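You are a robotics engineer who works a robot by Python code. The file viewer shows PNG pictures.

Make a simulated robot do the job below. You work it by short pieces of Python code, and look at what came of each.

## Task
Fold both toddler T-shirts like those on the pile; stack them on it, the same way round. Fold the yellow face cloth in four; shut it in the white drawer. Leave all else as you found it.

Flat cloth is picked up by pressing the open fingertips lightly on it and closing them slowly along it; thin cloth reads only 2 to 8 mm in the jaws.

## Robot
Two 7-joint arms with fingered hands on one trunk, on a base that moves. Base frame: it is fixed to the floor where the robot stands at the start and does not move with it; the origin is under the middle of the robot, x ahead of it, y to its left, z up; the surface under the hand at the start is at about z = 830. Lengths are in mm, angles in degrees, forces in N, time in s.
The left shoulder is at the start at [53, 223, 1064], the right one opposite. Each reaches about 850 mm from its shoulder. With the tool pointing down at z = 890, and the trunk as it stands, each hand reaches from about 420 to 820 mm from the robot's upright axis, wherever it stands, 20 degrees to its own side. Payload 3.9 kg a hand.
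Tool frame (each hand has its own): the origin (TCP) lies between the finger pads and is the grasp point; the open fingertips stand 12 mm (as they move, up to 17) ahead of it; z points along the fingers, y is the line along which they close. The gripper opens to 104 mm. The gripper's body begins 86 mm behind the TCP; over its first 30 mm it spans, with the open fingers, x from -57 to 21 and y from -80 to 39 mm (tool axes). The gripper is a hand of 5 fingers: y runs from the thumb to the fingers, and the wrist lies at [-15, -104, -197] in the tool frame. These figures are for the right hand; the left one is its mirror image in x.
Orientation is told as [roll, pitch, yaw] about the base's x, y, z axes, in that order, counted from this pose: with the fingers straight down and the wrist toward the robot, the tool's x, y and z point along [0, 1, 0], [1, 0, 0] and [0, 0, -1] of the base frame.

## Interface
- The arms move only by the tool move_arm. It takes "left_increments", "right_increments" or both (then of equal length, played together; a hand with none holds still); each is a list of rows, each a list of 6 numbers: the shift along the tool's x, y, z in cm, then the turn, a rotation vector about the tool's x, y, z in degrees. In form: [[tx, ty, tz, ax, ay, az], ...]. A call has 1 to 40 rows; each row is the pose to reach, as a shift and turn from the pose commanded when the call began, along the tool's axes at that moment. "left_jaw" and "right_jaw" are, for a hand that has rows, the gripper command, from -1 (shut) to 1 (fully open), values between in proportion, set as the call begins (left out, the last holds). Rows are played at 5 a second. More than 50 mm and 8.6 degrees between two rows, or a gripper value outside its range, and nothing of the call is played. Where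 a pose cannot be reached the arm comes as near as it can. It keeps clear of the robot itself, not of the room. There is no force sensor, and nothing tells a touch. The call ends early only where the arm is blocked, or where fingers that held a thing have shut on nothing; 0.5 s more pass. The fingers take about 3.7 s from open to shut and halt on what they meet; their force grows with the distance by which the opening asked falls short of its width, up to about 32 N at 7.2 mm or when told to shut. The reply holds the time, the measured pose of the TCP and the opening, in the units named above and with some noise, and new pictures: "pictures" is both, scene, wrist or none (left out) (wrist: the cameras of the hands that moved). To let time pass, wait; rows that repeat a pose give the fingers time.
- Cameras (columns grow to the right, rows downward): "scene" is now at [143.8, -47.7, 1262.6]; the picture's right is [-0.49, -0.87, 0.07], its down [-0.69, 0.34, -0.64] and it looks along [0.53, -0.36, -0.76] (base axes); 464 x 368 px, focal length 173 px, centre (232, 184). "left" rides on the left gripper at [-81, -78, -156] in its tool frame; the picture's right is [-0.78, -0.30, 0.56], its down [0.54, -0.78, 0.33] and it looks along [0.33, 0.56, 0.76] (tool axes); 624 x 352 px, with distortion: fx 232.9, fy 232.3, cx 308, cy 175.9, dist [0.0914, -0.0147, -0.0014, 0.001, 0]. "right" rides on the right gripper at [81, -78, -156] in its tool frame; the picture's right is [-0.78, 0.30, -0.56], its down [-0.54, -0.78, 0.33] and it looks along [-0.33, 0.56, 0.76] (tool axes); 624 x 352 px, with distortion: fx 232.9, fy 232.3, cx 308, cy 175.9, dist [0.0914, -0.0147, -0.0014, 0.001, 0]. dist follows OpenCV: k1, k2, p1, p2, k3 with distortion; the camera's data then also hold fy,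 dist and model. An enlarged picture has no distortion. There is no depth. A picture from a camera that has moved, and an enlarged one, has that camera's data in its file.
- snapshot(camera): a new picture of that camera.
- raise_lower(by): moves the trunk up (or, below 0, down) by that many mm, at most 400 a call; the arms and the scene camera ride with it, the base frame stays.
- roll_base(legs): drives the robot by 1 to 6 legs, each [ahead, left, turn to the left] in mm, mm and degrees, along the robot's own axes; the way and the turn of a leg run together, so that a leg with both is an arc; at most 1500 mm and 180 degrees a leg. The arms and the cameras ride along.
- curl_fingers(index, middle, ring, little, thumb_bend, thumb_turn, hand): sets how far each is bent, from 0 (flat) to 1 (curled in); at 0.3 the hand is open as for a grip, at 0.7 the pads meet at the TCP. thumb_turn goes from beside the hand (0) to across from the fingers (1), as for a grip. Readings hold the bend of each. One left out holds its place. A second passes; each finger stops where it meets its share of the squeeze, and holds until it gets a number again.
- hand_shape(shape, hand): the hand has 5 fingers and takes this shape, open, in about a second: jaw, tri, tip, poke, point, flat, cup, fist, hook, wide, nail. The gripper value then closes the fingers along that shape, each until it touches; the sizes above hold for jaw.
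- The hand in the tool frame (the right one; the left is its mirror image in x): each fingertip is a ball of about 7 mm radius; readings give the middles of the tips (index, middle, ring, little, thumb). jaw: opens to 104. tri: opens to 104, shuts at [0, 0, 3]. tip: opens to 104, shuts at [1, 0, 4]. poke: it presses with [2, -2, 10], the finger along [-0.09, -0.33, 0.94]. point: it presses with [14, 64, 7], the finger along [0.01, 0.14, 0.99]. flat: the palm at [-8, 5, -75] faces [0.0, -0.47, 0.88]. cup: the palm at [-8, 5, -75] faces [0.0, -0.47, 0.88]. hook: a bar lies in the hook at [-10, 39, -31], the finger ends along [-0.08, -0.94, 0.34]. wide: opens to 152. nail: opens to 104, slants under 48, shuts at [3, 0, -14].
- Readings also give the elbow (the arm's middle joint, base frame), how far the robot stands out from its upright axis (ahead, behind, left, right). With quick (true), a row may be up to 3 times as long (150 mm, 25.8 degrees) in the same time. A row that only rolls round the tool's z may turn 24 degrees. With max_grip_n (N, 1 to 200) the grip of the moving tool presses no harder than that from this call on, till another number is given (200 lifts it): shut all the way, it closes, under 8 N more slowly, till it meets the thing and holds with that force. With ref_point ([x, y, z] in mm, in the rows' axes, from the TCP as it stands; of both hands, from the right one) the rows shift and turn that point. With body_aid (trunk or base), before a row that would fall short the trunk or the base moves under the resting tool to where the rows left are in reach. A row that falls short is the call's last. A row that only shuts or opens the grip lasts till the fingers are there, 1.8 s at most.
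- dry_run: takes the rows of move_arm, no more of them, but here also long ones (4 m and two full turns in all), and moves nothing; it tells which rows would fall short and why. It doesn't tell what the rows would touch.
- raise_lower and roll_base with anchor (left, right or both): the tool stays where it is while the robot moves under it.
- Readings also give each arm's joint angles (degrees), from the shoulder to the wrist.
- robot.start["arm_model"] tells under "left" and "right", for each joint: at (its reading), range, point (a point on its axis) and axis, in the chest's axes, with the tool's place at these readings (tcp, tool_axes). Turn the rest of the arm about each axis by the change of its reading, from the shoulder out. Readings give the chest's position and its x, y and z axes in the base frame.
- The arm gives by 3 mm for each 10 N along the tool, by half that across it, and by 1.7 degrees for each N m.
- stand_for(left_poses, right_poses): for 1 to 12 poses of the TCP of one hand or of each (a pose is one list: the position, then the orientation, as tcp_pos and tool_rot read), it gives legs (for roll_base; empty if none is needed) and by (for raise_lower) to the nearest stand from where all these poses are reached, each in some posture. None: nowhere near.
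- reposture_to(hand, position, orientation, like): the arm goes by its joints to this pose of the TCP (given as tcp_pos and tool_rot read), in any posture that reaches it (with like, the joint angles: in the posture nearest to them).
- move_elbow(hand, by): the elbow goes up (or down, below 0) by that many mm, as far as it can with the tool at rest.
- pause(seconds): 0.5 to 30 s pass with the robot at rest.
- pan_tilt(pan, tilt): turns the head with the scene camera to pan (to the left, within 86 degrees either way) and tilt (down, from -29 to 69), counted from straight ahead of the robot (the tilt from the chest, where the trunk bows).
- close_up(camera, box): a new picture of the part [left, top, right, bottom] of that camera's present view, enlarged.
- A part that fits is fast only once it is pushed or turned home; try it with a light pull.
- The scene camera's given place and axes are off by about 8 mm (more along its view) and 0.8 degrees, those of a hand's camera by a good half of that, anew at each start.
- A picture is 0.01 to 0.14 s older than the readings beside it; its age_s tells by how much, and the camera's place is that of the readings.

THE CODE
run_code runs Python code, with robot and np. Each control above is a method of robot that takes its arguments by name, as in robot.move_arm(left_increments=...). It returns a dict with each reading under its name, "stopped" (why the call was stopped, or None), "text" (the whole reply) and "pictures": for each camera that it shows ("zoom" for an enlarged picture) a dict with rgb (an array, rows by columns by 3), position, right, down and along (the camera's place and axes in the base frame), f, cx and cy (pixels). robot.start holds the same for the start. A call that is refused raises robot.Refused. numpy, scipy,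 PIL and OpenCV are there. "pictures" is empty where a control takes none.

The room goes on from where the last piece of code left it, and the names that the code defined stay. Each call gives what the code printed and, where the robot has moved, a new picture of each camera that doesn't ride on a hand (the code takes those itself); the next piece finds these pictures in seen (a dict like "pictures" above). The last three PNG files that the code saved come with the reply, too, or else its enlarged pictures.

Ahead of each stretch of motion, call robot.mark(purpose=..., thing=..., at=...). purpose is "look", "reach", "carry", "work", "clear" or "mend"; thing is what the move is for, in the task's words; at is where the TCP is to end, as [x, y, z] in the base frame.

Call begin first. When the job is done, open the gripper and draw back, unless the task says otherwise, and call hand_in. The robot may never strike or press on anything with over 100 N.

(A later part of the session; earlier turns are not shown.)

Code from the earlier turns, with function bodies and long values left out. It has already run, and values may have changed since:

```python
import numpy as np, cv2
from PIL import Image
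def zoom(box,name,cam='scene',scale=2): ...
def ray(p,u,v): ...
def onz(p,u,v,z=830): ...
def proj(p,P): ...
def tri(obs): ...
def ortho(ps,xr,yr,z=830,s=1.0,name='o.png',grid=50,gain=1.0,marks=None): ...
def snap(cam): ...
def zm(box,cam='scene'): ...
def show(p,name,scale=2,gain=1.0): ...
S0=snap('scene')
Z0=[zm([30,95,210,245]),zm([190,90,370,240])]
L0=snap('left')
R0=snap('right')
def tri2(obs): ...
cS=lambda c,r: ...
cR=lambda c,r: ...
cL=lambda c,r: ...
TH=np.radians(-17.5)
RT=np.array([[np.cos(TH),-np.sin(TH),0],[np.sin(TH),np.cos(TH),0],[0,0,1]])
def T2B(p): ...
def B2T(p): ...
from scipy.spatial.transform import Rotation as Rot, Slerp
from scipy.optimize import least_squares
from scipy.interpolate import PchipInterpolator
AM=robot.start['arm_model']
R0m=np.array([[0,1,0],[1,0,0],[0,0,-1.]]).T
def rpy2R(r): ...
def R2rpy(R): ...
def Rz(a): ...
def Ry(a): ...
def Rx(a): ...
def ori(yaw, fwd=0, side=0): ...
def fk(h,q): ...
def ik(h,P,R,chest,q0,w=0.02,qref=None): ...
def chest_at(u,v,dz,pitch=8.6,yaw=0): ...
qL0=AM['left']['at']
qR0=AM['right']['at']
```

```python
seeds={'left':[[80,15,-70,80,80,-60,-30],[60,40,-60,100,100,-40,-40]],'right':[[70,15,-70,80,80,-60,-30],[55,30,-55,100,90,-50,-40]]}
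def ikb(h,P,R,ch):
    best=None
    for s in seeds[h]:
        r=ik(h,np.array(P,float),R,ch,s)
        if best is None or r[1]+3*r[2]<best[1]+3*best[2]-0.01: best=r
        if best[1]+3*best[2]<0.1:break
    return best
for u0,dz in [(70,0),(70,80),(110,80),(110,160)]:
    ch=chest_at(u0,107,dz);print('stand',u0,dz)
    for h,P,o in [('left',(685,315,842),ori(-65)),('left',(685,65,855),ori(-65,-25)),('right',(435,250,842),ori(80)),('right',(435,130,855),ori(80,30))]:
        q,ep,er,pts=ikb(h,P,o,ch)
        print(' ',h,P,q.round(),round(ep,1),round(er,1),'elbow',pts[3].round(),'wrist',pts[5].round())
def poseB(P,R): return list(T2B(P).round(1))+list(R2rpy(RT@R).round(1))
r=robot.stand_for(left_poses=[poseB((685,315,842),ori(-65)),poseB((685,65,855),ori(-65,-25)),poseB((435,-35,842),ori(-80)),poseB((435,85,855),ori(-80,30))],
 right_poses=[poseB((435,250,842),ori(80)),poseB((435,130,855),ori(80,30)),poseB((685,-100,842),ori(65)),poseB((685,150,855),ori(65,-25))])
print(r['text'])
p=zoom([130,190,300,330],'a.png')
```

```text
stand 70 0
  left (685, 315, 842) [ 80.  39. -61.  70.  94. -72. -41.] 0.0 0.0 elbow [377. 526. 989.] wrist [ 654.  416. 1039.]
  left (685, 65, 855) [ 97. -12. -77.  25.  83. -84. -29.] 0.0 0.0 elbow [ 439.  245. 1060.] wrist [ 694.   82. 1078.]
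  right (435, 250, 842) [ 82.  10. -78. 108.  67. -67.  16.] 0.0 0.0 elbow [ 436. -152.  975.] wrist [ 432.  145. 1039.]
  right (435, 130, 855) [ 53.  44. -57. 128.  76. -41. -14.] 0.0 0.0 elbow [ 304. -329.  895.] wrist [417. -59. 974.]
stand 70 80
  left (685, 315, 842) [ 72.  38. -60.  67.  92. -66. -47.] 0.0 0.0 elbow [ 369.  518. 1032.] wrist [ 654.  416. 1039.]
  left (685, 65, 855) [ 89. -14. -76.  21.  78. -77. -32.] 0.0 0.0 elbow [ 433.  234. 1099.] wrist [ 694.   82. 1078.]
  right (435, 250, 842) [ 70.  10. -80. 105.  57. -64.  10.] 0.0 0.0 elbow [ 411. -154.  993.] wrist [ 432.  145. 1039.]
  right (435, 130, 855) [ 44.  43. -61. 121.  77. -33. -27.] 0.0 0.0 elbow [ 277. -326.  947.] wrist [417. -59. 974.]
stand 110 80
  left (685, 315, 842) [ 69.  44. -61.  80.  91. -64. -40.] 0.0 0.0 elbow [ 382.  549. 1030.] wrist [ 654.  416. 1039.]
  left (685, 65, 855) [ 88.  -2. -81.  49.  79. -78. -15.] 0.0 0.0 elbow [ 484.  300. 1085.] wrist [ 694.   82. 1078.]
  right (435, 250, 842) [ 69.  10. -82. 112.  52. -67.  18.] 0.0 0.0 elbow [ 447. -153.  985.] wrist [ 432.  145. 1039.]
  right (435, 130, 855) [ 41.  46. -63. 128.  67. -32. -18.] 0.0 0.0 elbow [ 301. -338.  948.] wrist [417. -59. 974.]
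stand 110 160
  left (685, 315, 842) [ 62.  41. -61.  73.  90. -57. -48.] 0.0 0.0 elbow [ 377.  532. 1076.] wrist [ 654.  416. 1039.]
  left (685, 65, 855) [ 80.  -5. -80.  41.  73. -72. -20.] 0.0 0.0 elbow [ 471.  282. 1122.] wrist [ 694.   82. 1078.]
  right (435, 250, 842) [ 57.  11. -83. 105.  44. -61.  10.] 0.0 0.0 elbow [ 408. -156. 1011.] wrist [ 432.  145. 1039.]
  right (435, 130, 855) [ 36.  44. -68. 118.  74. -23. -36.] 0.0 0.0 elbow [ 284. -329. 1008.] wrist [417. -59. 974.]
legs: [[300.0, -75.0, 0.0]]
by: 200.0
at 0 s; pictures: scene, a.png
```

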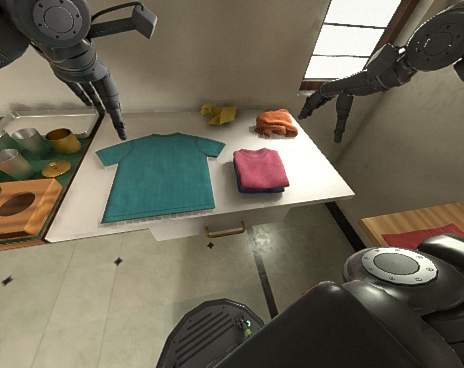

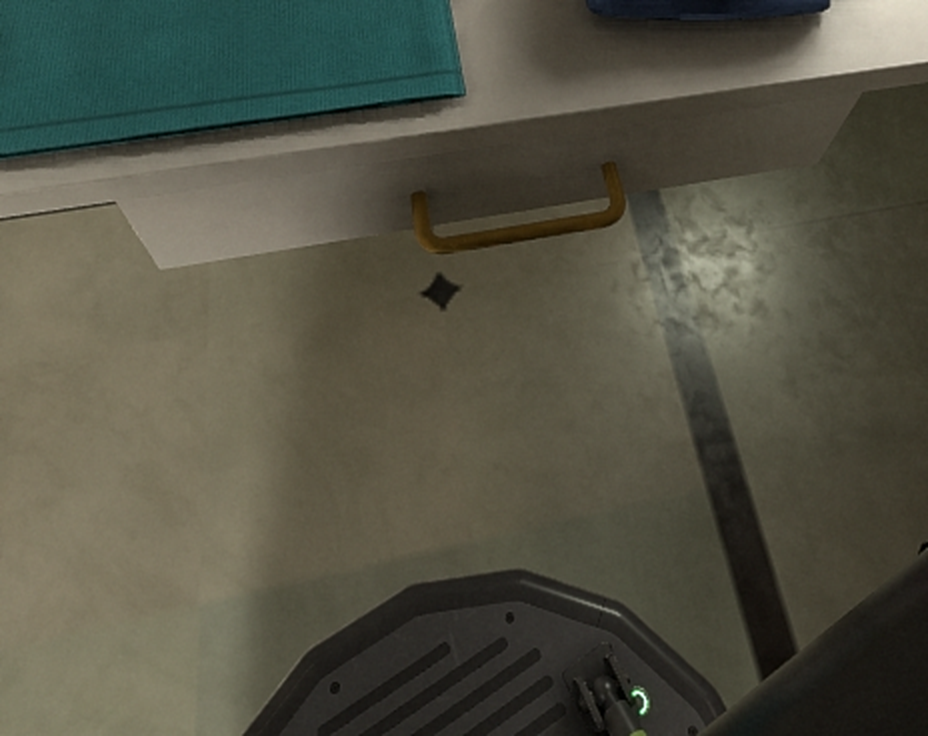

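```python
ST={}
def upd(r):
    ST.update({k:v for k,v in r.items() if k not in('pictures',)}); return r
def mark(purpose,thing,P): robot.mark(purpose=purpose,thing=thing,at=[float(x) for x in T2B(P).round(0)])
upd(robot.start)
def goto_base(u,v,yaw=0,anchor=None):
    x,y,hd=ST['robot x, y, heading']; tgt=T2B([u,v,0]); th=(yaw-17.5)-hd
    d=Rz(-(hd+th/2))@(tgt-np.array([x,y,0])); k=np.sinc(np.radians(th)/2/np.pi)
    kw={} if anchor is None else dict(anchor=anchor)
    r=upd(robot.roll_base(legs=[[float(d[0]/k),float(d[1]/k),float(th)]],**kw))
    x,y,hd=r['robot x, y, heading'];print('base',B2T([x,y,0]).round(),round(hd+17.5,1),r['stopped'])
    return r
mark('reach','teal T-shirt',(685,315,900))
r=goto_base(100,107)
r=upd(robot.raise_lower(by=100))
r=upd(robot.pan_tilt(pan=-8,tilt=48))
print(r['text'])
```

```text
base [ 99. 107.   0.] 0.6 None
t: 5.2
left_tcp_pos: [648.5, -106.8, 1154.9]
left_tool_rot: [0.1, 0.2, -17.0]
left_opening: 103.8
left_shape: jaw
left_bend: [0.3, 0.3, 0.3, 0.3, 0.3, 0.97]
left_fingertips: [[-5.8, 57.5, 2.7], [11.4, 59.0, 3.8], [27.9, 59.9, 0.1], [43.1, 56.8, -19.4], [-0.4, -59.2, 1.2]]
left_joint angles: [91.6, 3.7, -53.2, 78.3, 43.8, -108.1, 54.1]
left_elbow: [527.0, 188.0, 1180.0]
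right_tcp_pos: [339.7, -468.8, 1142.8]
right_tool_rot: [0.2, 0.1, -16.9]
right_opening: 103.8
right_shape: jaw
right_bend: [0.3, 0.3, 0.3, 0.3, 0.3, 0.97]
right_fingertips: [[6.1, 57.9, 3.5], [-10.9, 59.3, 4.7], [-27.6, 59.2, -0.1], [-43.1, 57.3, -18.4], [-0.2, -58.9, 1.6]]
right_joint angles: [46.0, 104.6, -19.2, 113.4, 99.0, -73.2, 18.7]
right_elbow: [-50.0, -441.0, 1240.0]
trunk travel left (down, up): [-287.0, 105.0]
robot x, y, heading: [126.8, 71.7, -16.9]
stands out: [630.0, 380.0, 300.0, 610.0]
chest position: [107.8, 74.4, 1172.9]
chest axes: [[0.9554, -0.2925, -0.041], [0.2928, 0.9562, 0.0023], [0.0386, -0.0142, 0.9992]]
head pan, tilt: [-8.1, 48.0]
at 5 s; pictures: scene
```

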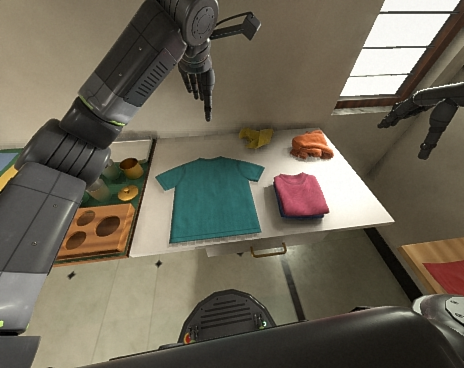

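```python
def toT(p):
    q=dict(p)
    for k in('position','right','down','along'): q[k]=B2T(p[k])
    return q
def snap(cam): return toT(robot.snapshot(camera=cam)['pictures'][cam])
def zm(box,cam='scene'): return toT(robot.close_up(camera=cam,box=[int(round(b)) for b in box])['pictures']['zoom'])
def chest(): return (B2T(ST['chest position']),RT.T@np.array(ST['chest axes']).T)
def meas(h): return B2T(ST[h+'_tcp_pos']),RT.T@rpy2R(ST[h+'_tool_rot'])
def zoom_at(P,rad,cam='scene',base=None):
    b=base or snap(cam);P=np.array(P,float)
    uv=proj(b,P+np.array([[a,c,0] for a in(-rad,rad) for c in(-rad,rad)]))
    H,W=b['rgb'].shape[:2]
    c=(uv.min(0)+uv.max(0))/2;hw=max((uv.max(0)-uv.min(0))[0]/2,(uv.max(0)-uv.min(0))[1]/2*W/H,W/12)
    hw=min(hw,W/2);hh=hw*H/W
    c[0]=np.clip(c[0],hw,W-hw);c[1]=np.clip(c[1],hh,H-hh)
    return zm([c[0]-hw,c[1]-hh,c[0]+hw,c[1]+hh],cam)
def topmap(xr,yr,z=832,s=2.0,name='a.png',gain=1.3,marks=None,n=2,cam='scene'):
    b=snap(cam);ps=[b]
    dx=(xr[1]-xr[0])/n;dy=(yr[1]-yr[0])/n
    for i in range(n):
        for j in range(n):
            ps.append(zoom_at((xr[0]+dx*(i+.5),yr[0]+dy*(j+.5),z),max(dx,dy)*0.55,cam,b))
    ortho(ps,xr,yr,z,s,name,gain=gain,marks=marks);return ps
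S1=topmap((350,1020),(-540,400),s=1.5,n=3)
print(chest())
ch=chest()
for h,P,o in [('left',(685,315,842),ori(-65)),('left',(685,65,855),ori(-65,-25)),('right',(435,250,842),ori(80)),('right',(435,130,855),ori(80,30))]:
    q,ep,er,pts=ikb(h,P,o,ch)
    print(' ',h,P,q.round(),round(ep,1),round(er,1),'elbow',pts[3].round(),'wrist',pts[5].round())
```

```text
(array([  80.43817581,  103.37262632, 1172.9       ]), array([[ 0.99913762, -0.00828656,  0.0410835 ],
       [ 0.00833211,  0.99999081, -0.00193554],
       [-0.041     ,  0.0023    ,  0.9992    ]]))
  left (685, 315, 842) [ 64.  35. -61.  62.  93. -64. -51.] 0.0 0.0 elbow [ 365.  506. 1051.] wrist [ 654.  416. 1039.]
  left (685, 65, 855) [ 82. -20. -74.   8.  77. -73. -39.] 1.3 0.4 elbow [ 417.  203. 1122.] wrist [ 691.   83. 1078.]
  right (435, 250, 842) [ 61.  10. -81. 102.  55. -62.   9.] 0.0 0.0 elbow [ 402. -155. 1006.] wrist [ 432.  145. 1039.]
  right (435, 130, 855) [ 38.  43. -65. 118.  78. -30. -31.] 0.0 0.0 elbow [ 275. -327.  972.] wrist [417. -59. 974.]
at 5 s; pictures: a.png
```

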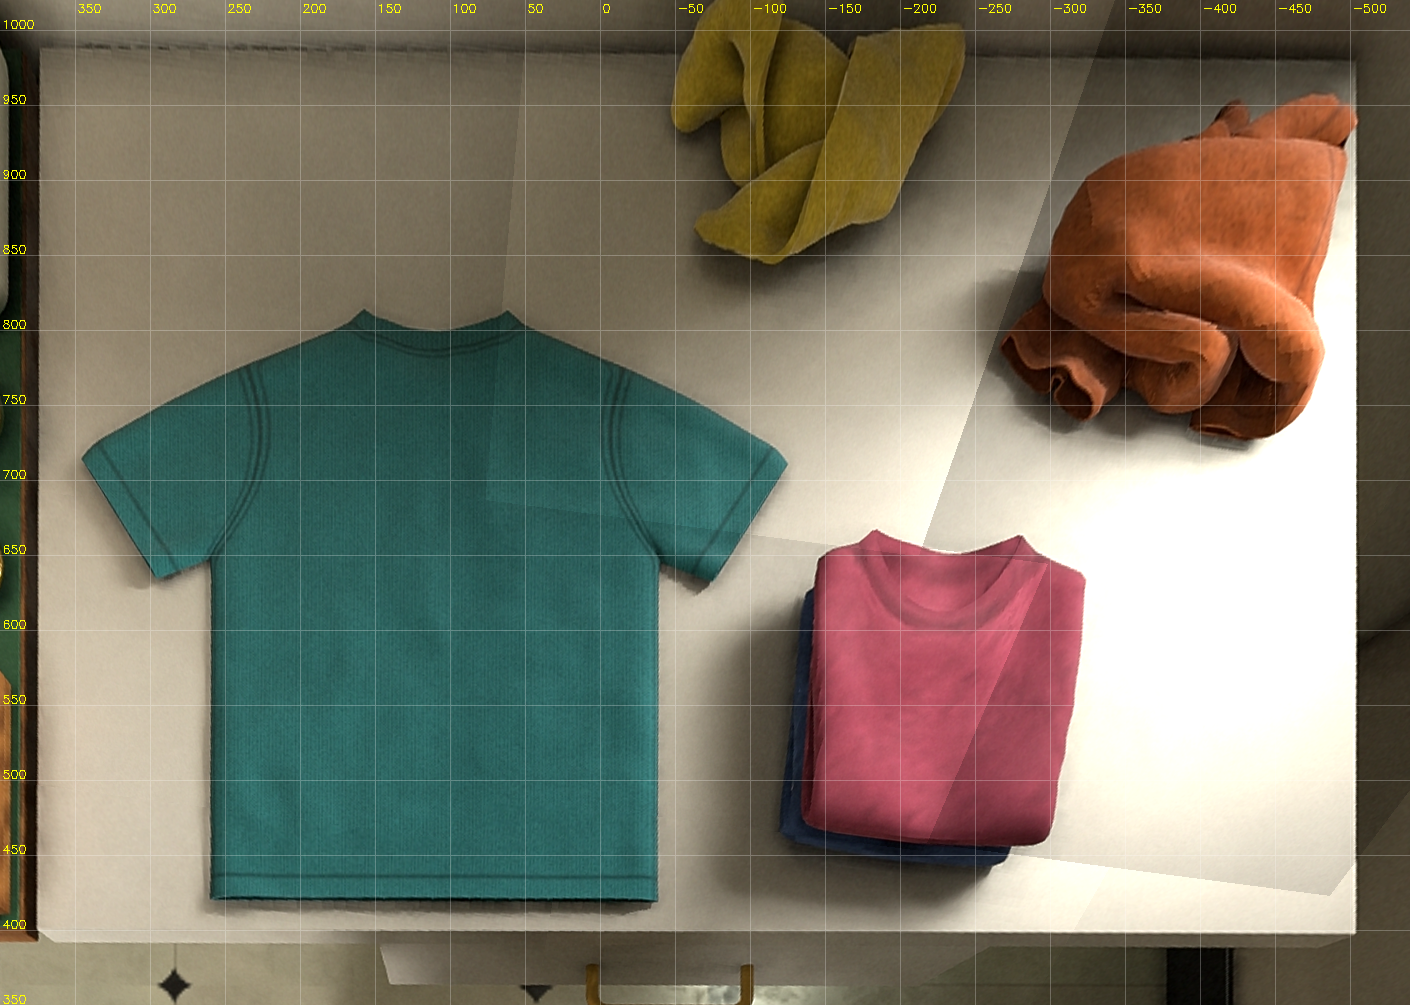

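```python
CMD={}
def sync(hs=('left','right')):
    for h in hs: CMD[h]=meas(h)
sync()
def rotang(A,B): return np.degrees(np.linalg.norm(Rot.from_matrix(A.T@B).as_rotvec()))
def plan(left=None,right=None,v=40,w=7.5,ease=True,start=None):
    wp={h:[(start or CMD)[h]]+[(np.array(p,float),R) for p,R in x] for h,x in(('left',left),('right',right)) if x}
    n=len(next(iter(wp.values())));assert all(len(x)==n for x in wp.values())
    seg=[max(max(np.linalg.norm(x[i+1][0]-x[i][0])/v,rotang(x[i][1],x[i+1][1])/w,0.05) for x in wp.values()) for i in range(n-1)]
    t=np.r_[0,np.cumsum(seg)]
    N=max(1,int(np.ceil(t[-1]-1e-6)))+(1 if ease and t[-1]>2 else 0)
    while True:
        if ease and N>=4:
            sp=np.ones(N);sp[0]=sp[-1]=0.5;tt=np.cumsum(sp)/sp.sum()*t[-1]
        else: tt=np.arange(1,N+1)/N*t[-1]
        tt=np.minimum(tt,t[-1]);out={};ok=True
        for h,x in wp.items():
            Ps=PchipInterpolator(t,np.array([a for a,_ in x]))(tt);Rs=Slerp(t,Rot.from_matrix([b for _,b in x]))(tt).as_matrix()
            out[h]=list(zip(Ps,Rs));pr=x[0]
            for a in out[h]:
                if np.linalg.norm(a[0]-pr[0])>max(49,v*1.2) or rotang(a[1],pr[1])>max(8.45,w*1.1): ok=False
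                pr=a
        if ok: return out
        N+=1
def rows(h,poses):
    P0,R0_=CMD[h]
    return [[float(z) for z in np.r_[R0_.T@(P-P0)/10,np.degrees(Rot.from_matrix(R0_.T@R).as_rotvec())]] for P,R in poses]
def jawv(mm): return float(np.clip(mm/52-1,-1,1))
def status(hs=('left','right')):
    for h in hs:
        P,R=meas(h);print(' ',h,P.round(1),'err',(P-CMD[h][0]).round(1),round(rotang(R,CMD[h][1]),1),'open',ST[h+'_opening'],'q',np.round(ST[h+'_joint angles']).astype(int).tolist(),'elb',B2T(ST[h+'_elbow']).round())
def dry(left=None,right=None,**k):
    pl=plan(left,right,**k)
    if len(next(iter(pl.values())))>40:
        pl={h:[x[i] for i in np.linspace(0,len(x)-1,40).round().astype(int)] for h,x in pl.items()}
    r=robot.dry_run(**{h+'_increments':rows(h,x) for h,x in pl.items()});print('dry',len(next(iter(pl.values()))),r['text']);return r
def play(pl,lj=None,rj=None,quiet=False,**kw):
    n=len(next(iter(pl.values())));r=None
    for i in range(0,n,40):
        a={h+'_increments':rows(h,x[i:i+40]) for h,x in pl.items()}
        if lj is not None and i==0:a['left_jaw']=jawv(lj)
        if rj is not None and i==0:a['right_jaw']=jawv(rj)
        c0=np.array(ST['chest position'])
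        r=upd(robot.move_arm(**a,**kw))
        for h,x in pl.items(): CMD[h]=x[i:i+40][-1]
        if r['stopped']:
            print('STOPPED',r['stopped']);status(pl.keys());sync(pl.keys());raise RuntimeError('stopped: '+str(r['stopped']))
    if not quiet: print('t',r['t'],'rows',n);status(pl.keys())
    return r
def mv(left=None,right=None,lj=None,rj=None,v=40,w=7.5,ease=True,hold=0,quiet=False,**kw):
    pl=plan(left,right,v,w,ease)
    for h in pl: pl[h]+= [pl[h][-1]]*hold
    return play(pl,lj,rj,quiet,**kw)
def tips(h):
    P,R=meas(h);return P+np.array(ST[h+'_fingertips'])@R.T
def dirv(yaw): return np.array([np.cos(np.radians(yaw)),np.sin(np.radians(yaw)),0])
oL=ori(-70);oR=ori(86)
pL=np.array([684.5,326,0])+dirv(-70)*22; pR=np.array([438,260,0])-dirv(86)*22
up=lambda p,z:np.array([p[0],p[1],z],float)
Lw=[(up(pL,960)+[-10,-15,0],ori(-62)),(up(pL,885),oL)];Rw=[(up(pR,950)+[0,-50,0],ori(78)),(up(pR,885),oR)]
r=dry(Lw+[(up(pL,845),oL),((690,180,930),ori(-80,-8,8)),((690,85,860),ori(-90,-15,15))],Rw+[(up(pR,845),oR),((438,190,885),ori(88,12)),((438,140,855),ori(90,30))])
```

```text
dry 28 every row is in reach
left fingertips at the last pose, as now bent (base frame): [[663.0, -177.0, 842.0], [678.0, -183.0, 845.0], [692.0, -191.0, 853.0], [700.0, -196.0, 875.0], [702.0, -71.0, 875.0]]
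right fingertips at the last pose, as now bent (base frame): [[469.0, 54.0, 883.0], [486.0, 51.0, 883.0], [502.0, 44.0, 886.0], [513.0, 28.0, 902.0], [445.0, -45.0, 826.0]]
at 5 s; pictures: scene
```

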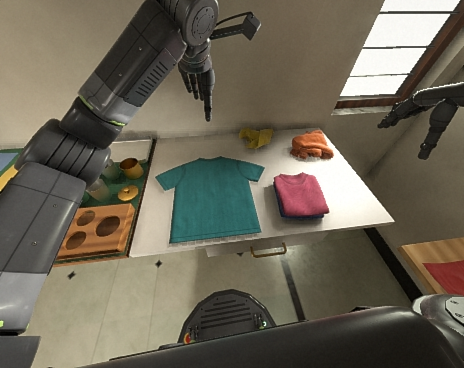

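```python
L1=snap('left');R1=snap('right')
mark('reach','teal T-shirt',up(pL,885))
r=mv(Lw,Rw,lj=44,rj=44)
L2=snap('left');R2=snap('right')
print(tips('left').round(1),tips('right').round(1),ST['left_fingertips'],ST['left_bend'])
def side(ps,name,scale=1.0,gain=1.0,vert=False):
    ims=[np.clip((p['rgb'] if isinstance(p,dict) else p)*float(gain),0,255).astype(np.uint8) for p in ps]
    if vert:
        W=max(i.shape[1] for i in ims);im=np.vstack([np.pad(i,((0,4),(0,W-i.shape[1]),(0,0))) for i in ims])
    else:
        H=max(i.shape[0] for i in ims);im=np.hstack([np.pad(i,((0,H-i.shape[0]),(0,4),(0,0))) for i in ims])
    im=Image.fromarray(im);im.resize((int(im.width*scale),int(im.height*scale)),Image.LANCZOS).save(name)
side([L2,R2],'a.png',1.8,1.2,vert=True)
side([ortho(L2,(560,850),(100,400),832,2.2,None),ortho(R2,(380,670),(100,400),832,2.2,None)],'b.png',1,1.3)
```

```text
t 10.8 rows 18
  left [692.6 306.5 885.9] err [0.5 1.2 0.9] 0.3 open 43.5 q [63, 30, -46, 61, 84, -77, -53] elb [ 377.  484. 1043.]
  right [436.4 239.3 887.1] err [-0.   1.3  2.1] 0.1 open 43.5 q [63, 11, -75, 105, 63, -68, 1] elb [ 409. -160. 1019.]
[[696.7 277.  882.1]
 [713.1 283.9 881.5]
 [728.6 287.  885.8]
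 [743.  291.3 897.7]
 [682.1 334.1 883.1]] [[432.2 268.6 883. ]
 [449.5 267.5 883.2]
 [465.2 267.1 886.8]
 [480.2 268.7 900.1]
 [433.9 209.  884.9]] [[-6.3, 29.2, 3.9], [11.5, 28.3, 4.5], [27.1, 30.7, 0.3], [42.1, 31.7, -11.5], [-0.4, -29.5, 2.7]] [0.53, 0.53, 0.53, 0.53, 0.53, 1.0]
at 11 s; pictures: scene, a.png, b.png
```

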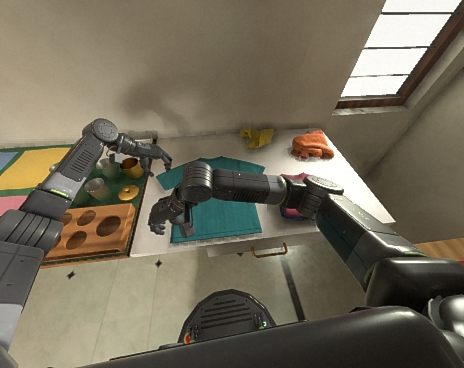

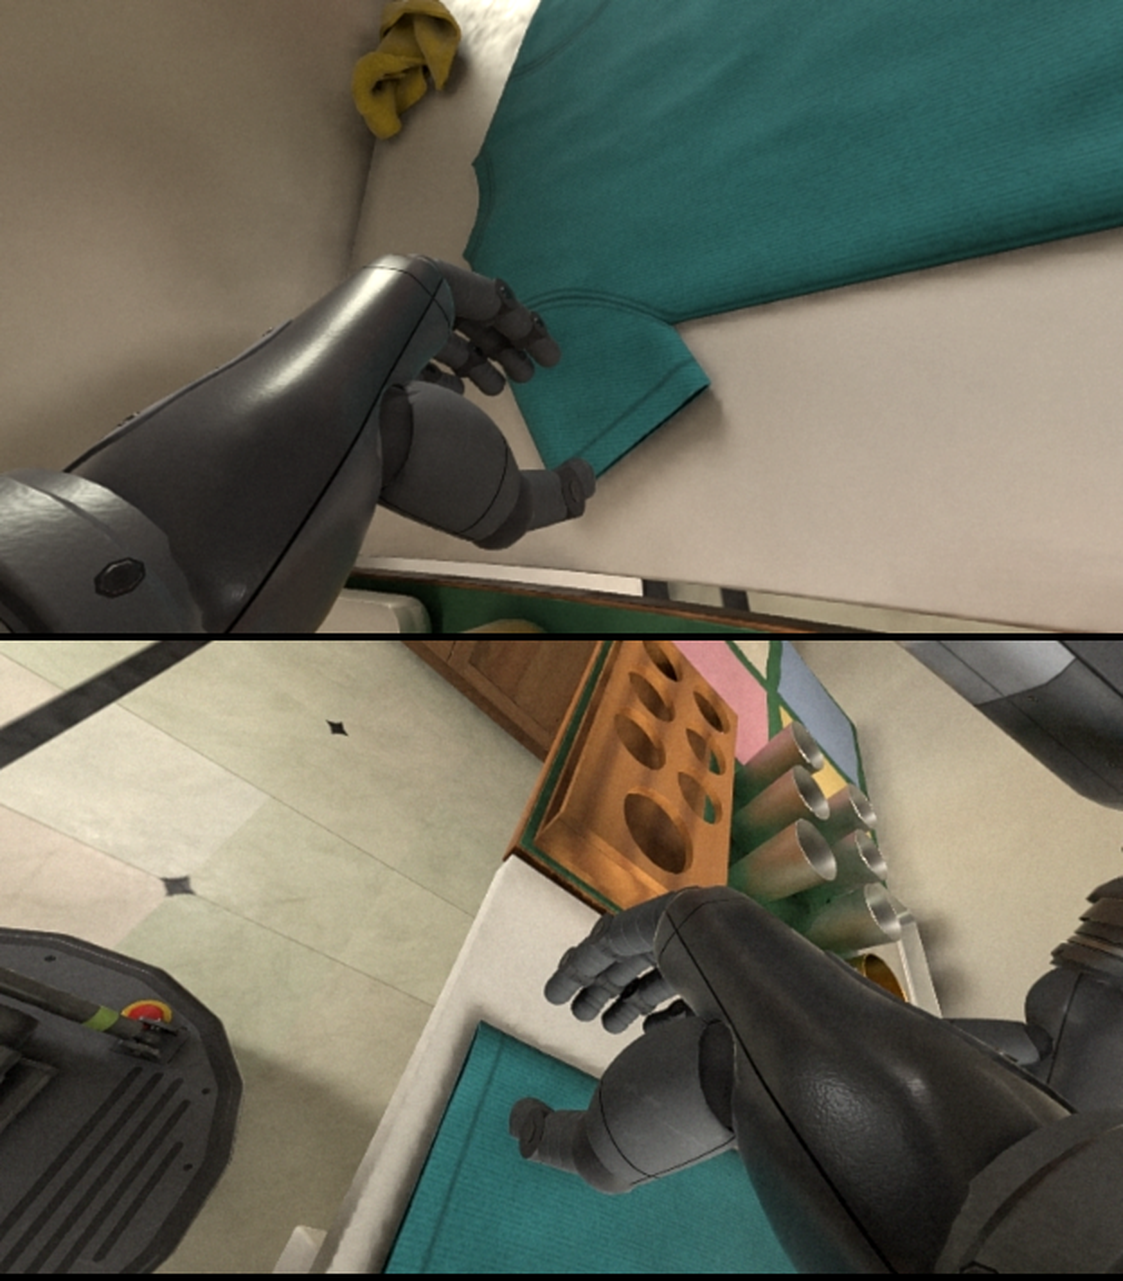

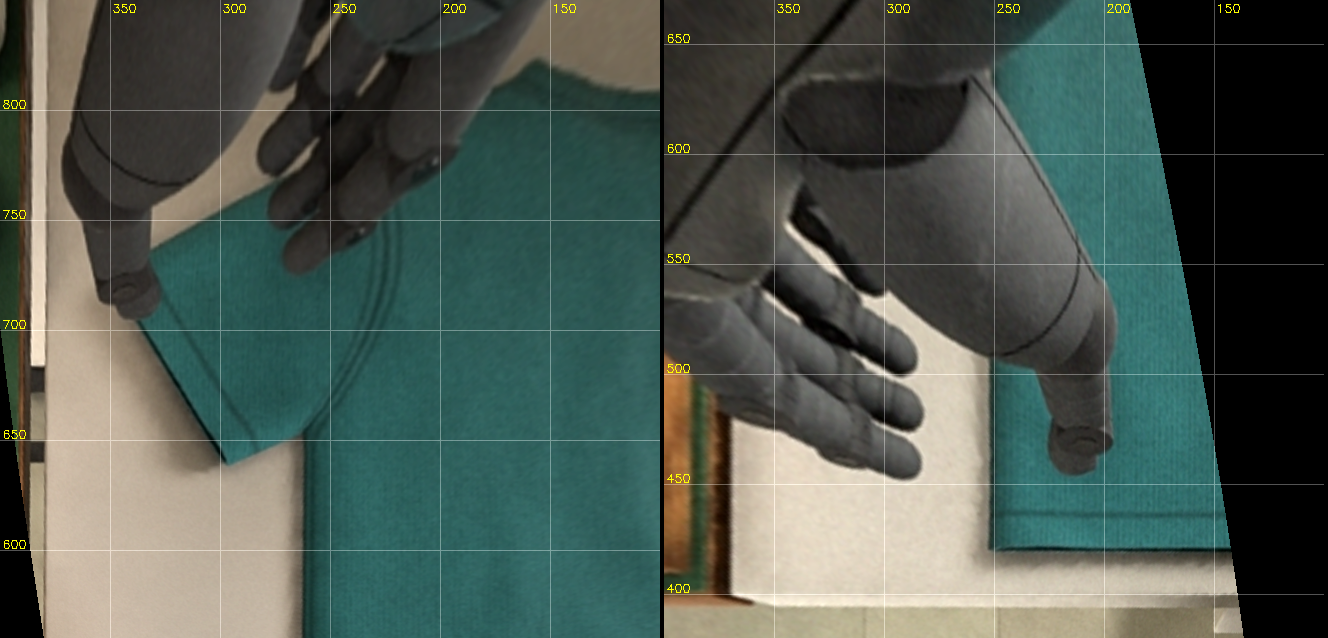

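```python
r=upd(robot.snapshot(camera='left'));print(ST.keys());status()
L2=snap('left');R2=snap('right')
def patch(p,c,z,half,s=2):
    return ortho(p,(c[0]-half,c[0]+half),(c[1]-half,c[1]+half),z,s,None,grid=0)
feats=dict(hemL=(421,260),hemR=(419,-38),apL=(650,260),apR=(649,-38),slL=(714,345),slL2=(634,294),slR=(711,-125),slR2=(632,-72),nkL=(813,158),nkR=(813,62),seamL=(775,235),seamR=(774,-15),tabFL=(398,374),tabFR=(398,-504),tabBL=(987,374))
views={'S0':('scene',[toT(S0)]+[toT(z) for z in Z0]),'S1':('scene',S1),'L0':('left',[toT(L0)]),'L1':('left',[L1]),'L2':('left',[L2]),'R0':('right',[toT(R0)]),'R1':('right',[R1]),'R2':('right',[R2])}
def prep(im):
    im=np.log(im.astype(np.float32)+10);return cv2.GaussianBlur(im,(0,0),1.5)
OBS=[];tiles=[]
for fn,c in feats.items():
    ref=patch(S1,c,832,20);row=[]
    for vn,(cam,ps) in views.items():
        im=patch(ps,c,832,34)
        res=cv2.matchTemplate(prep(im),prep(ref),cv2.TM_CCOEFF_NORMED);_,mx,_,loc=cv2.minMaxLoc(res)
        pt=np.array([c[0]-(loc[1]-28)/2,c[1]-(loc[0]-28)/2,832])
        sub=im[loc[1]:loc[1]+80,loc[0]:loc[0]+80]
        good=mx>0.88 and (sub.sum(2)==0).mean()<0.02 and 0<loc[0]<56 and 0<loc[1]<56
        if good: OBS.append((fn,vn,cam,ps[0],pt))
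        t=im.copy();cv2.circle(t,(loc[0]+40,loc[1]+40),3,(255,0,0) if good else (0,0,255),-1);row.append(cv2.resize(t,(100,100)))
    tiles.append(np.vstack(row))
Image.fromarray(np.hstack(tiles)).save('a.png')
side([L1,R1],'b.png',1.6,1.2,vert=True)
```

```text
dict_keys(['stopped', 'text', 't', 'left_tcp_pos', 'left_tool_rot', 'left_opening', 'left_shape', 'left_bend', 'left_fingertips', 'left_joint angles', 'left_elbow', 'right_tcp_pos', 'right_tool_rot', 'right_opening', 'right_shape', 'right_bend', 'right_fingertips', 'right_joint angles', 'right_elbow', 'trunk travel left (down, up)', 'robot x, y, heading', 'stands out', 'chest position', 'chest axes', 'head pan, tilt', 'arm_model', "left joints allow a turn about the tool's z of", "right joints allow a turn about the tool's z of", 'taken'])
  left [692.6 306.5 885.9] err [0.5 1.2 0.9] 0.3 open 43.5 q [63, 30, -46, 61, 84, -77, -53] elb [ 377.  484. 1043.]
  right [436.4 239.3 887.1] err [-0.   1.3  2.1] 0.1 open 43.5 q [63, 11, -75, 105, 63, -68, 1] elb [ 409. -160. 1019.]
at 11 s; pictures: a.png, b.png
```

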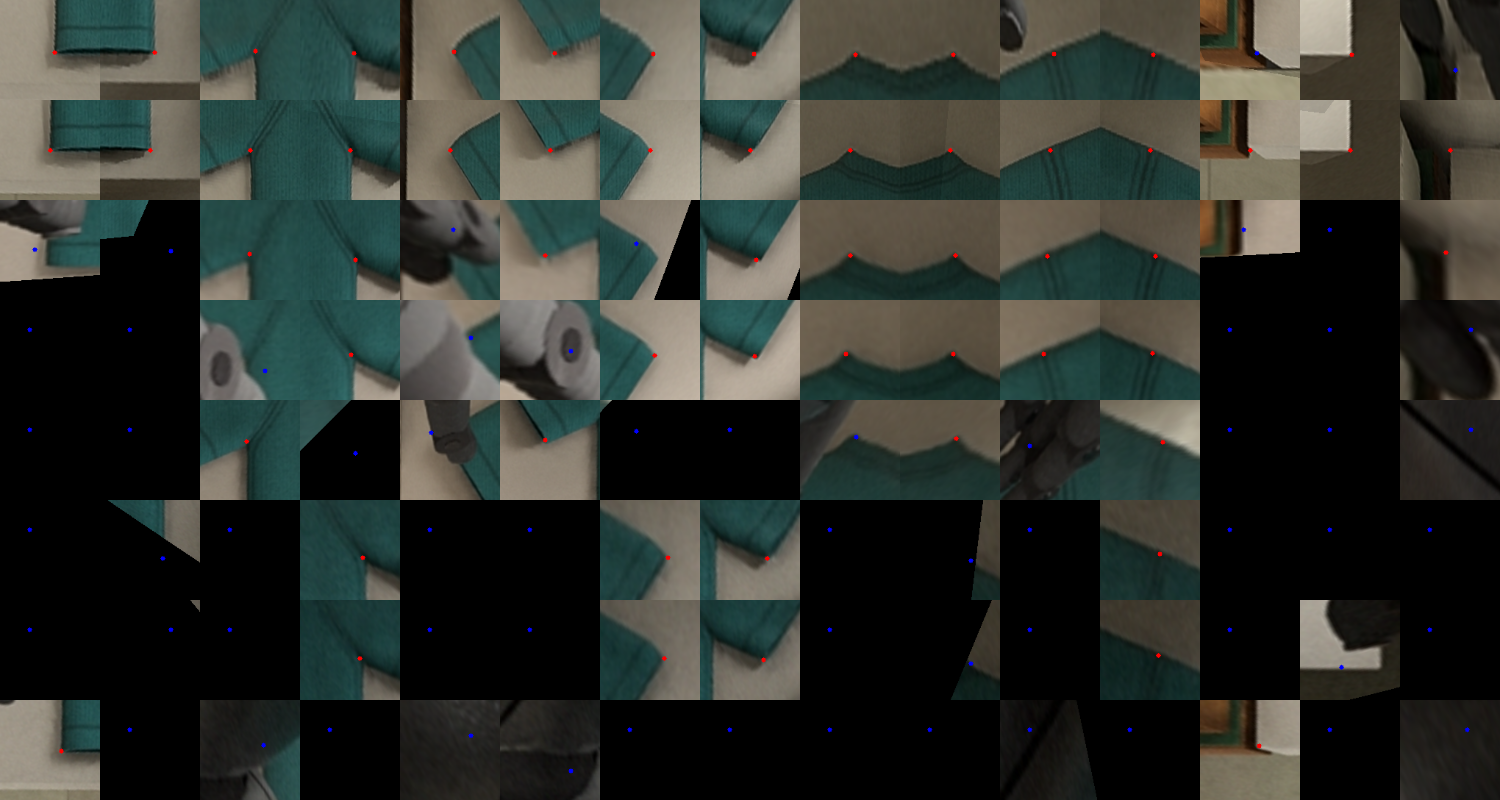

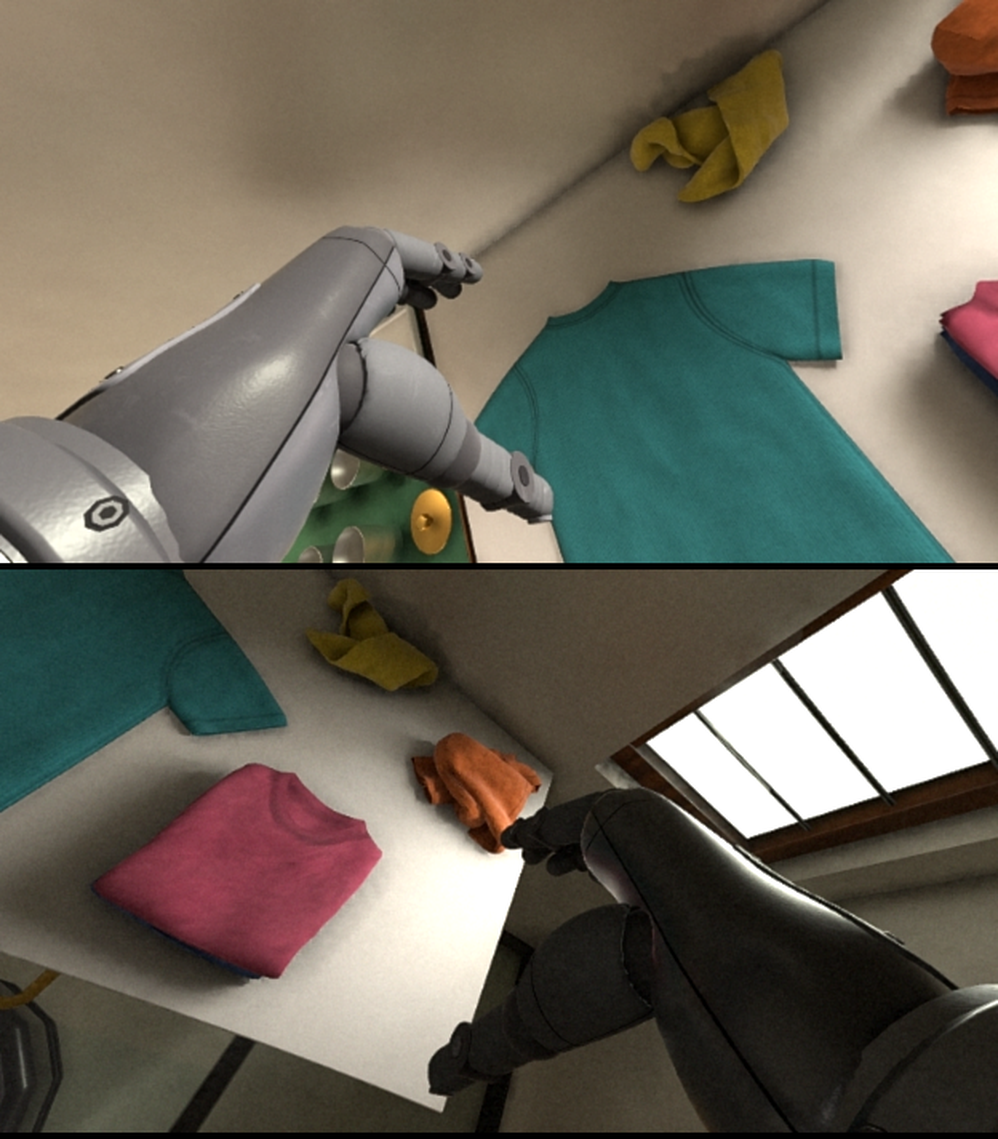

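```python
def drawtips(p,hs,scale=1.5,gain=1.5):
    im=cv2.resize(np.clip(p['rgb']*float(gain),0,255).astype(np.uint8),None,fx=scale,fy=scale,interpolation=cv2.INTER_CUBIC)
    for h in hs:
        for t in tips(h):
            uv=proj(p,t);d=(t-p['position'])@p['along']
            cv2.circle(im,(int((uv[0]+.5)*scale),int((uv[1]+.5)*scale)),int(7*p['f']/d*scale),(255,0,0),1)
    return im
zl=zoom_at(meas('left')[0],45,'left');zr=zoom_at(meas('right')[0],45,'right')
side([drawtips(zl,['left'],2),drawtips(zr,['right'],2,2)],'a.png',vert=True)
zs1=zoom_at(meas('left')[0],60);zs2=zoom_at(meas('right')[0],50)
side([drawtips(zs1,['left'],1.5),drawtips(zs2,['right'],1.5)],'b.png')
```

```text
at 11 s; pictures: a.png, b.png
```

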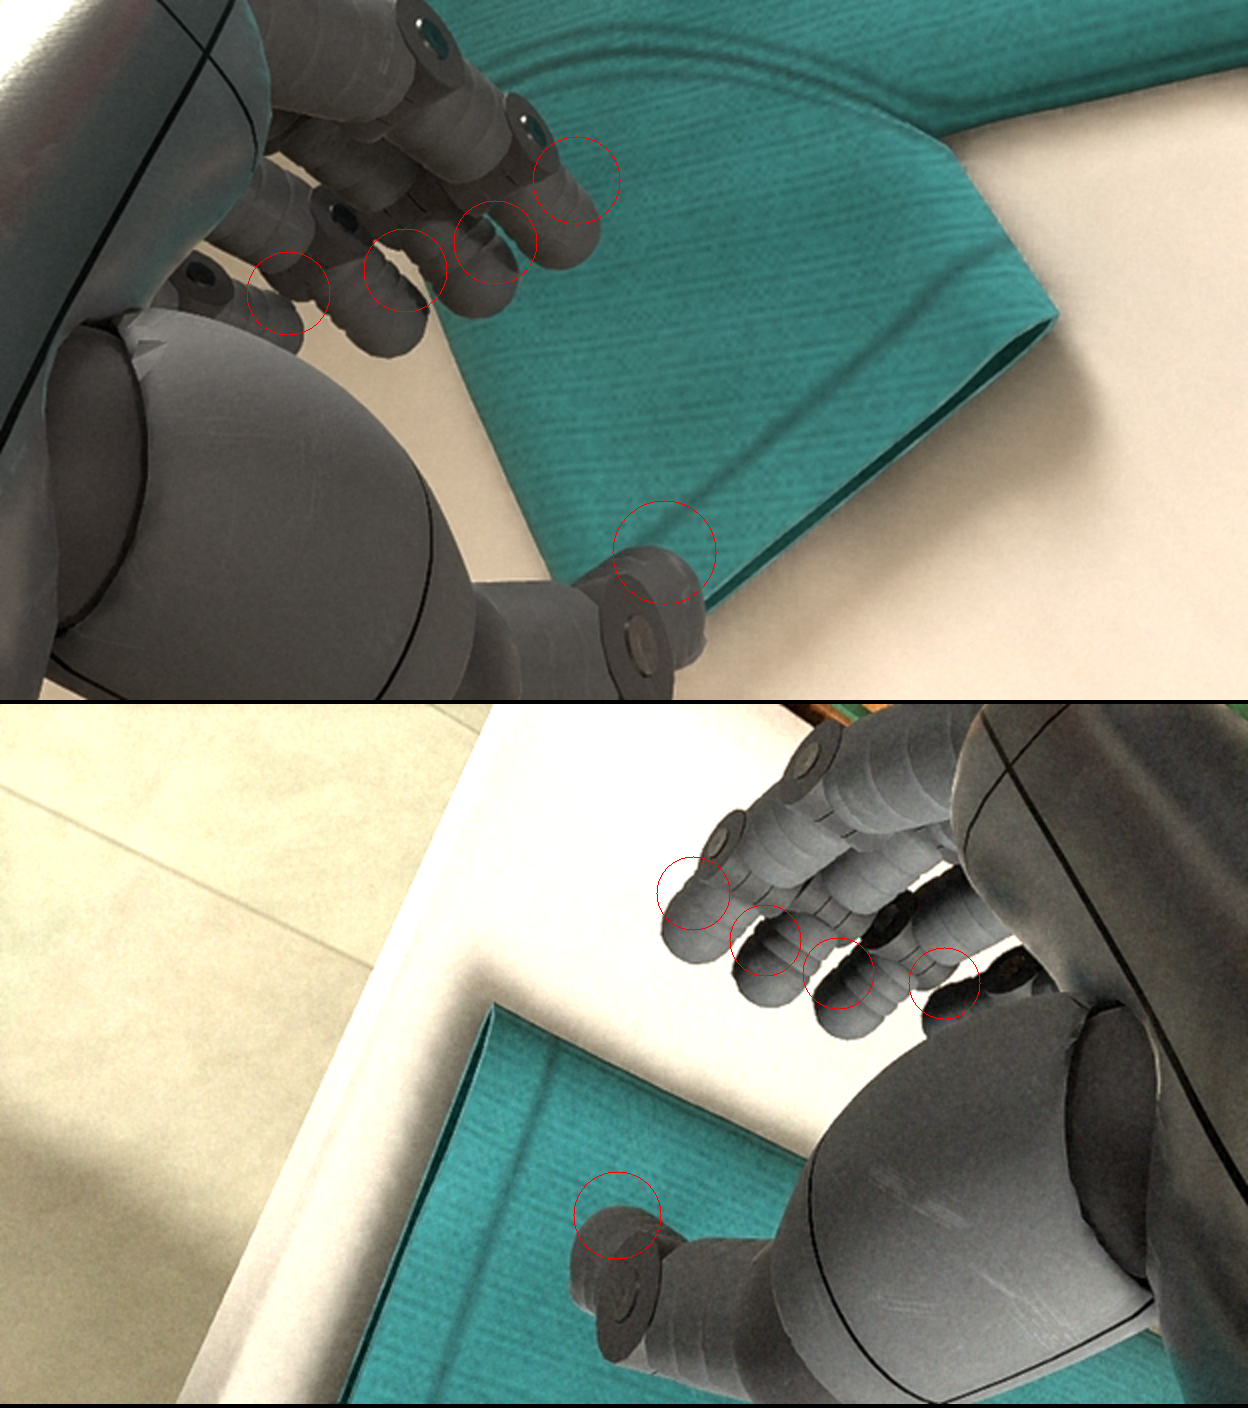

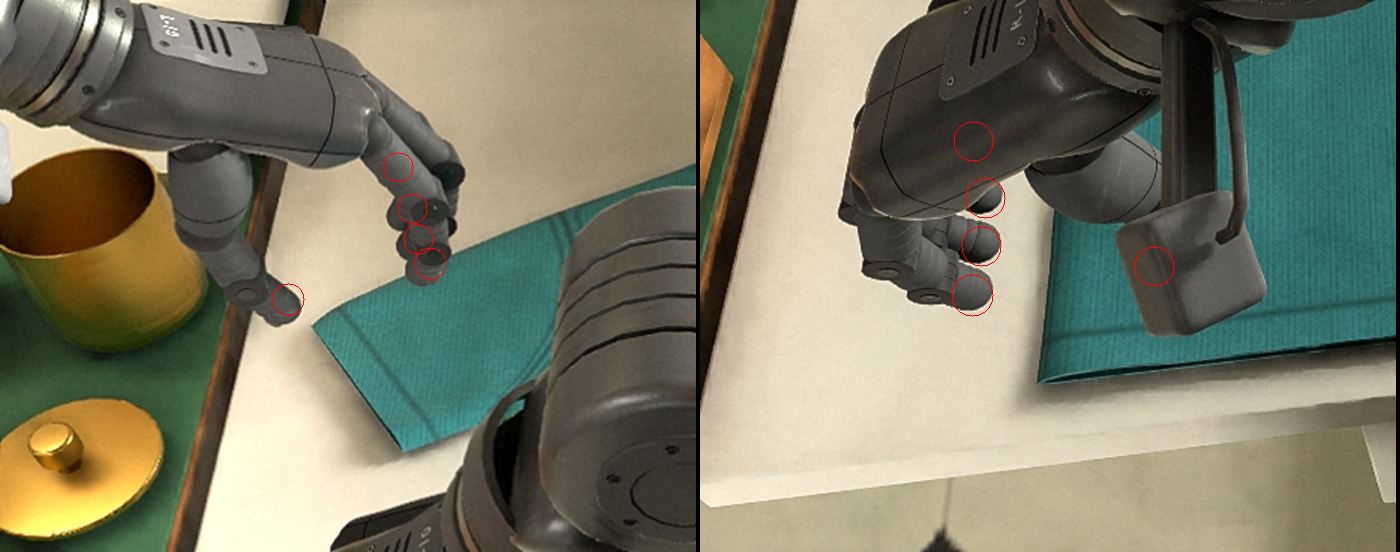

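```python
tl=tips('left');tr=tips('right')
KN=[('left',zl,(556/2-.5,227/2-.5),tl[0]),('left',zl,(475/2-.5,277/2-.5),tl[1]),('left',zl,(387/2-.5,316/2-.5),tl[2]),('left',zl,(654/2-.5,596/2-.5),tl[4]),
('right',zr,(697/2-.5,224/2-.5),tr[0]),('right',zr,(768/2-.5,267/2-.5),tr[1]),('right',zr,(849/2-.5,299/2-.5),tr[2]),('right',zr,(617/2-.5,547/2-.5),tr[4]),
('scene',zs1,(285/1.5-.5,305/1.5-.5),tl[4]),('scene',zs1,(423/1.5-.5,270/1.5-.5),tl[0]),('scene',zs2,(271/1.5-.5,292/1.5-.5),tr[0]),('scene',zs2,(282/1.5-.5,242/1.5-.5),tr[1])]
OB=[(fn,vn,cam,p,pt) for fn,vn,cam,p,pt in OBS if fn not in('tabFL','tabBL')]
OB.append(('hemL','zs2','scene',zs2,onz(zs2,337/1.5-.5,383/1.5-.5,832)))
OB.append(('slL','zs1','scene',zs1,onz(zs1,312/1.5-.5,326/1.5-.5,832)))
OB.append(('slL2','zs1','scene',zs1,onz(zs1,403/1.5-.5,451/1.5-.5,832)))
OB.append(('hemL','zr','right',zr,onz(zr,494/2-.5,(1003-704)/2-.5,832)))
OB.append(('slL2','zl','left',zl,onz(zl,1058/2-.5,314/2-.5,832)))
OB.append(('tabFR','R1','right',R1,onz(R1,445/1.6-.5,1112/1.6-356-.5,832)))
OB.append(('hemL','L0','left',toT(L0),onz(toT(L0),666/2-.5,686/2-.5,832)))
FN=sorted({o[0] for o in OB});CAMS=['scene','left','right']
def cax(p): return np.array([p['right'],p['down'],p['along']]).T
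def resid(x):
    res=[];off={c:x[6*i:6*i+6] for i,c in enumerate(CAMS)};X={f:x[18+3*i:21+3*i] for i,f in enumerate(FN)}
    def one(cam,p,d,P,sig):
        A=cax(p);o=p['position']+A@off[cam][:3];d2=A@Rot.from_rotvec(np.radians(off[cam][3:])).as_matrix()@np.linalg.solve(A,d);d2/=np.linalg.norm(d2)
        e=(P-o)-d2*((P-o)@d2);return e/sig
    for fn,vn,cam,p,pt in OB:
        d=pt-p['position'];L=np.linalg.norm(d);res+=list(one(cam,p,d/L,X[fn],0.7+L*0.0015))
    for cam,p,uv,P in KN: res+=list(one(cam,p,ray(p,*uv)[1],P,1.0))
    for c in CAMS:
        k=1 if c=='scene' else .6;res+=list(off[c][:3]/(7*k))+list(off[c][3:]/(0.6*k))
    return np.array(res)
x0=np.r_[np.zeros(18),np.ravel([list(feats[f])+[832] for f in FN])]
sol=least_squares(resid,x0,loss='soft_l1')
print(np.sqrt(np.mean(sol.fun**2)));OFF={c:sol.x[6*i:6*i+6] for i,c in enumerate(CAMS)}
for c in CAMS:print(c,OFF[c].round(2))
for i,f in enumerate(FN):print(f,sol.x[18+3*i:21+3*i].round(1))
```

```text
0.3713804358127412
scene [  1.13  -0.2  -11.65   0.08   0.43   0.15]
left [ 1.98 -6.36  0.27  0.    0.18 -0.05]
right [-1.23 -5.11  3.68  0.06  0.22  0.06]
apL [652.6 256.5 832.3]
apR [648.5 -45.3 834.1]
hemL [417.  256.8 836.1]
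hemR [414.5 -44.1 834.5]
nkL [812.  152.3 836.4]
nkR [814.6  54.4 833.8]
seamL [774.3 230.5 836.1]
seamR [772.9 -22.4 836.3]
slL [713.6 341.3 836. ]
slL2 [635.4 291.8 833.5]
slR [ 711.1 -134.3  833.5]
slR2 [631.7 -80.7 832.7]
tabFR [ 394.  -528.2  826.1]
at 11 s; pictures: none, as the robot has not moved
```

```python
def fixcam(p,cam):
    q=toT(p);A=cax(q);q['position']=q['position']+A@OFF[cam][:3]
    A2=A@Rot.from_rotvec(np.radians(OFF[cam][3:])).as_matrix();q['right'],q['down'],q['along']=A2.T;return q
def snap(cam): return fixcam(upd(robot.snapshot(camera=cam))['pictures'][cam],cam)
def zm(box,cam='scene'): return fixcam(robot.close_up(camera=cam,box=[int(round(b)) for b in box])['pictures']['zoom'],cam)
pL=np.array([685,323,0])+dirv(-70)*21; pR=np.array([438,257,0])-dirv(86)*21
oL=ori(-70,3);oR=ori(86,0)
mark('reach','teal T-shirt',up(pL,841))
ft0={h:np.array(ST[h+'_fingertips']) for h in('left','right')}
r=mv([(up(pL,850),oL),(up(pL,841),oL)],[(up(pR,850),oR),(up(pR,840),oR)],v=14)
def look(name='a.png',hs=('left','right'),rad=60,gain=1.4,scale=1.6):
    side([zoom_at(meas(h)[0],rad,h) for h in hs],name,scale,gain,vert=True)
look()
for h in('left','right'):print(tips(h).round(1),(np.array(ST[h+'_fingertips'])-ft0[h]).round(1))
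```

```text
t 12.2 rows 5
  left [692.1 304.4 844.3] err [-0.1  1.1  3.3] 0.3 open 43.5 q [59, 29, -44, 58, 85, -73, -59] elb [ 369.  478. 1022.]
  right [435.6 237.2 843.7] err [-0.9  1.1  3.7] 0.2 open 43.8 q [59, 12, -78, 103, 60, -64, -2] elb [ 396. -165.  998.]
[[696.3 274.7 842. ]
 [712.7 281.6 841.4]
 [728.1 285.  845.8]
 [742.3 289.8 857.6]
 [681.6 331.8 840. ]] [[0. 0. 0.]
 [0. 0. 0.]
 [0. 0. 0.]
 [0. 0. 0.]
 [0. 0. 0.]]
[[431.4 266.4 839.6]
 [448.8 265.3 839.9]
 [464.5 264.9 843.5]
 [479.4 266.4 856.8]
 [433.1 206.9 841.5]] [[0. 0. 0.]
 [0. 0. 0.]
 [0. 0. 0.]
 [0. 0. 0.]
 [0. 0. 0.]]
at 12 s; pictures: scene, a.png
```

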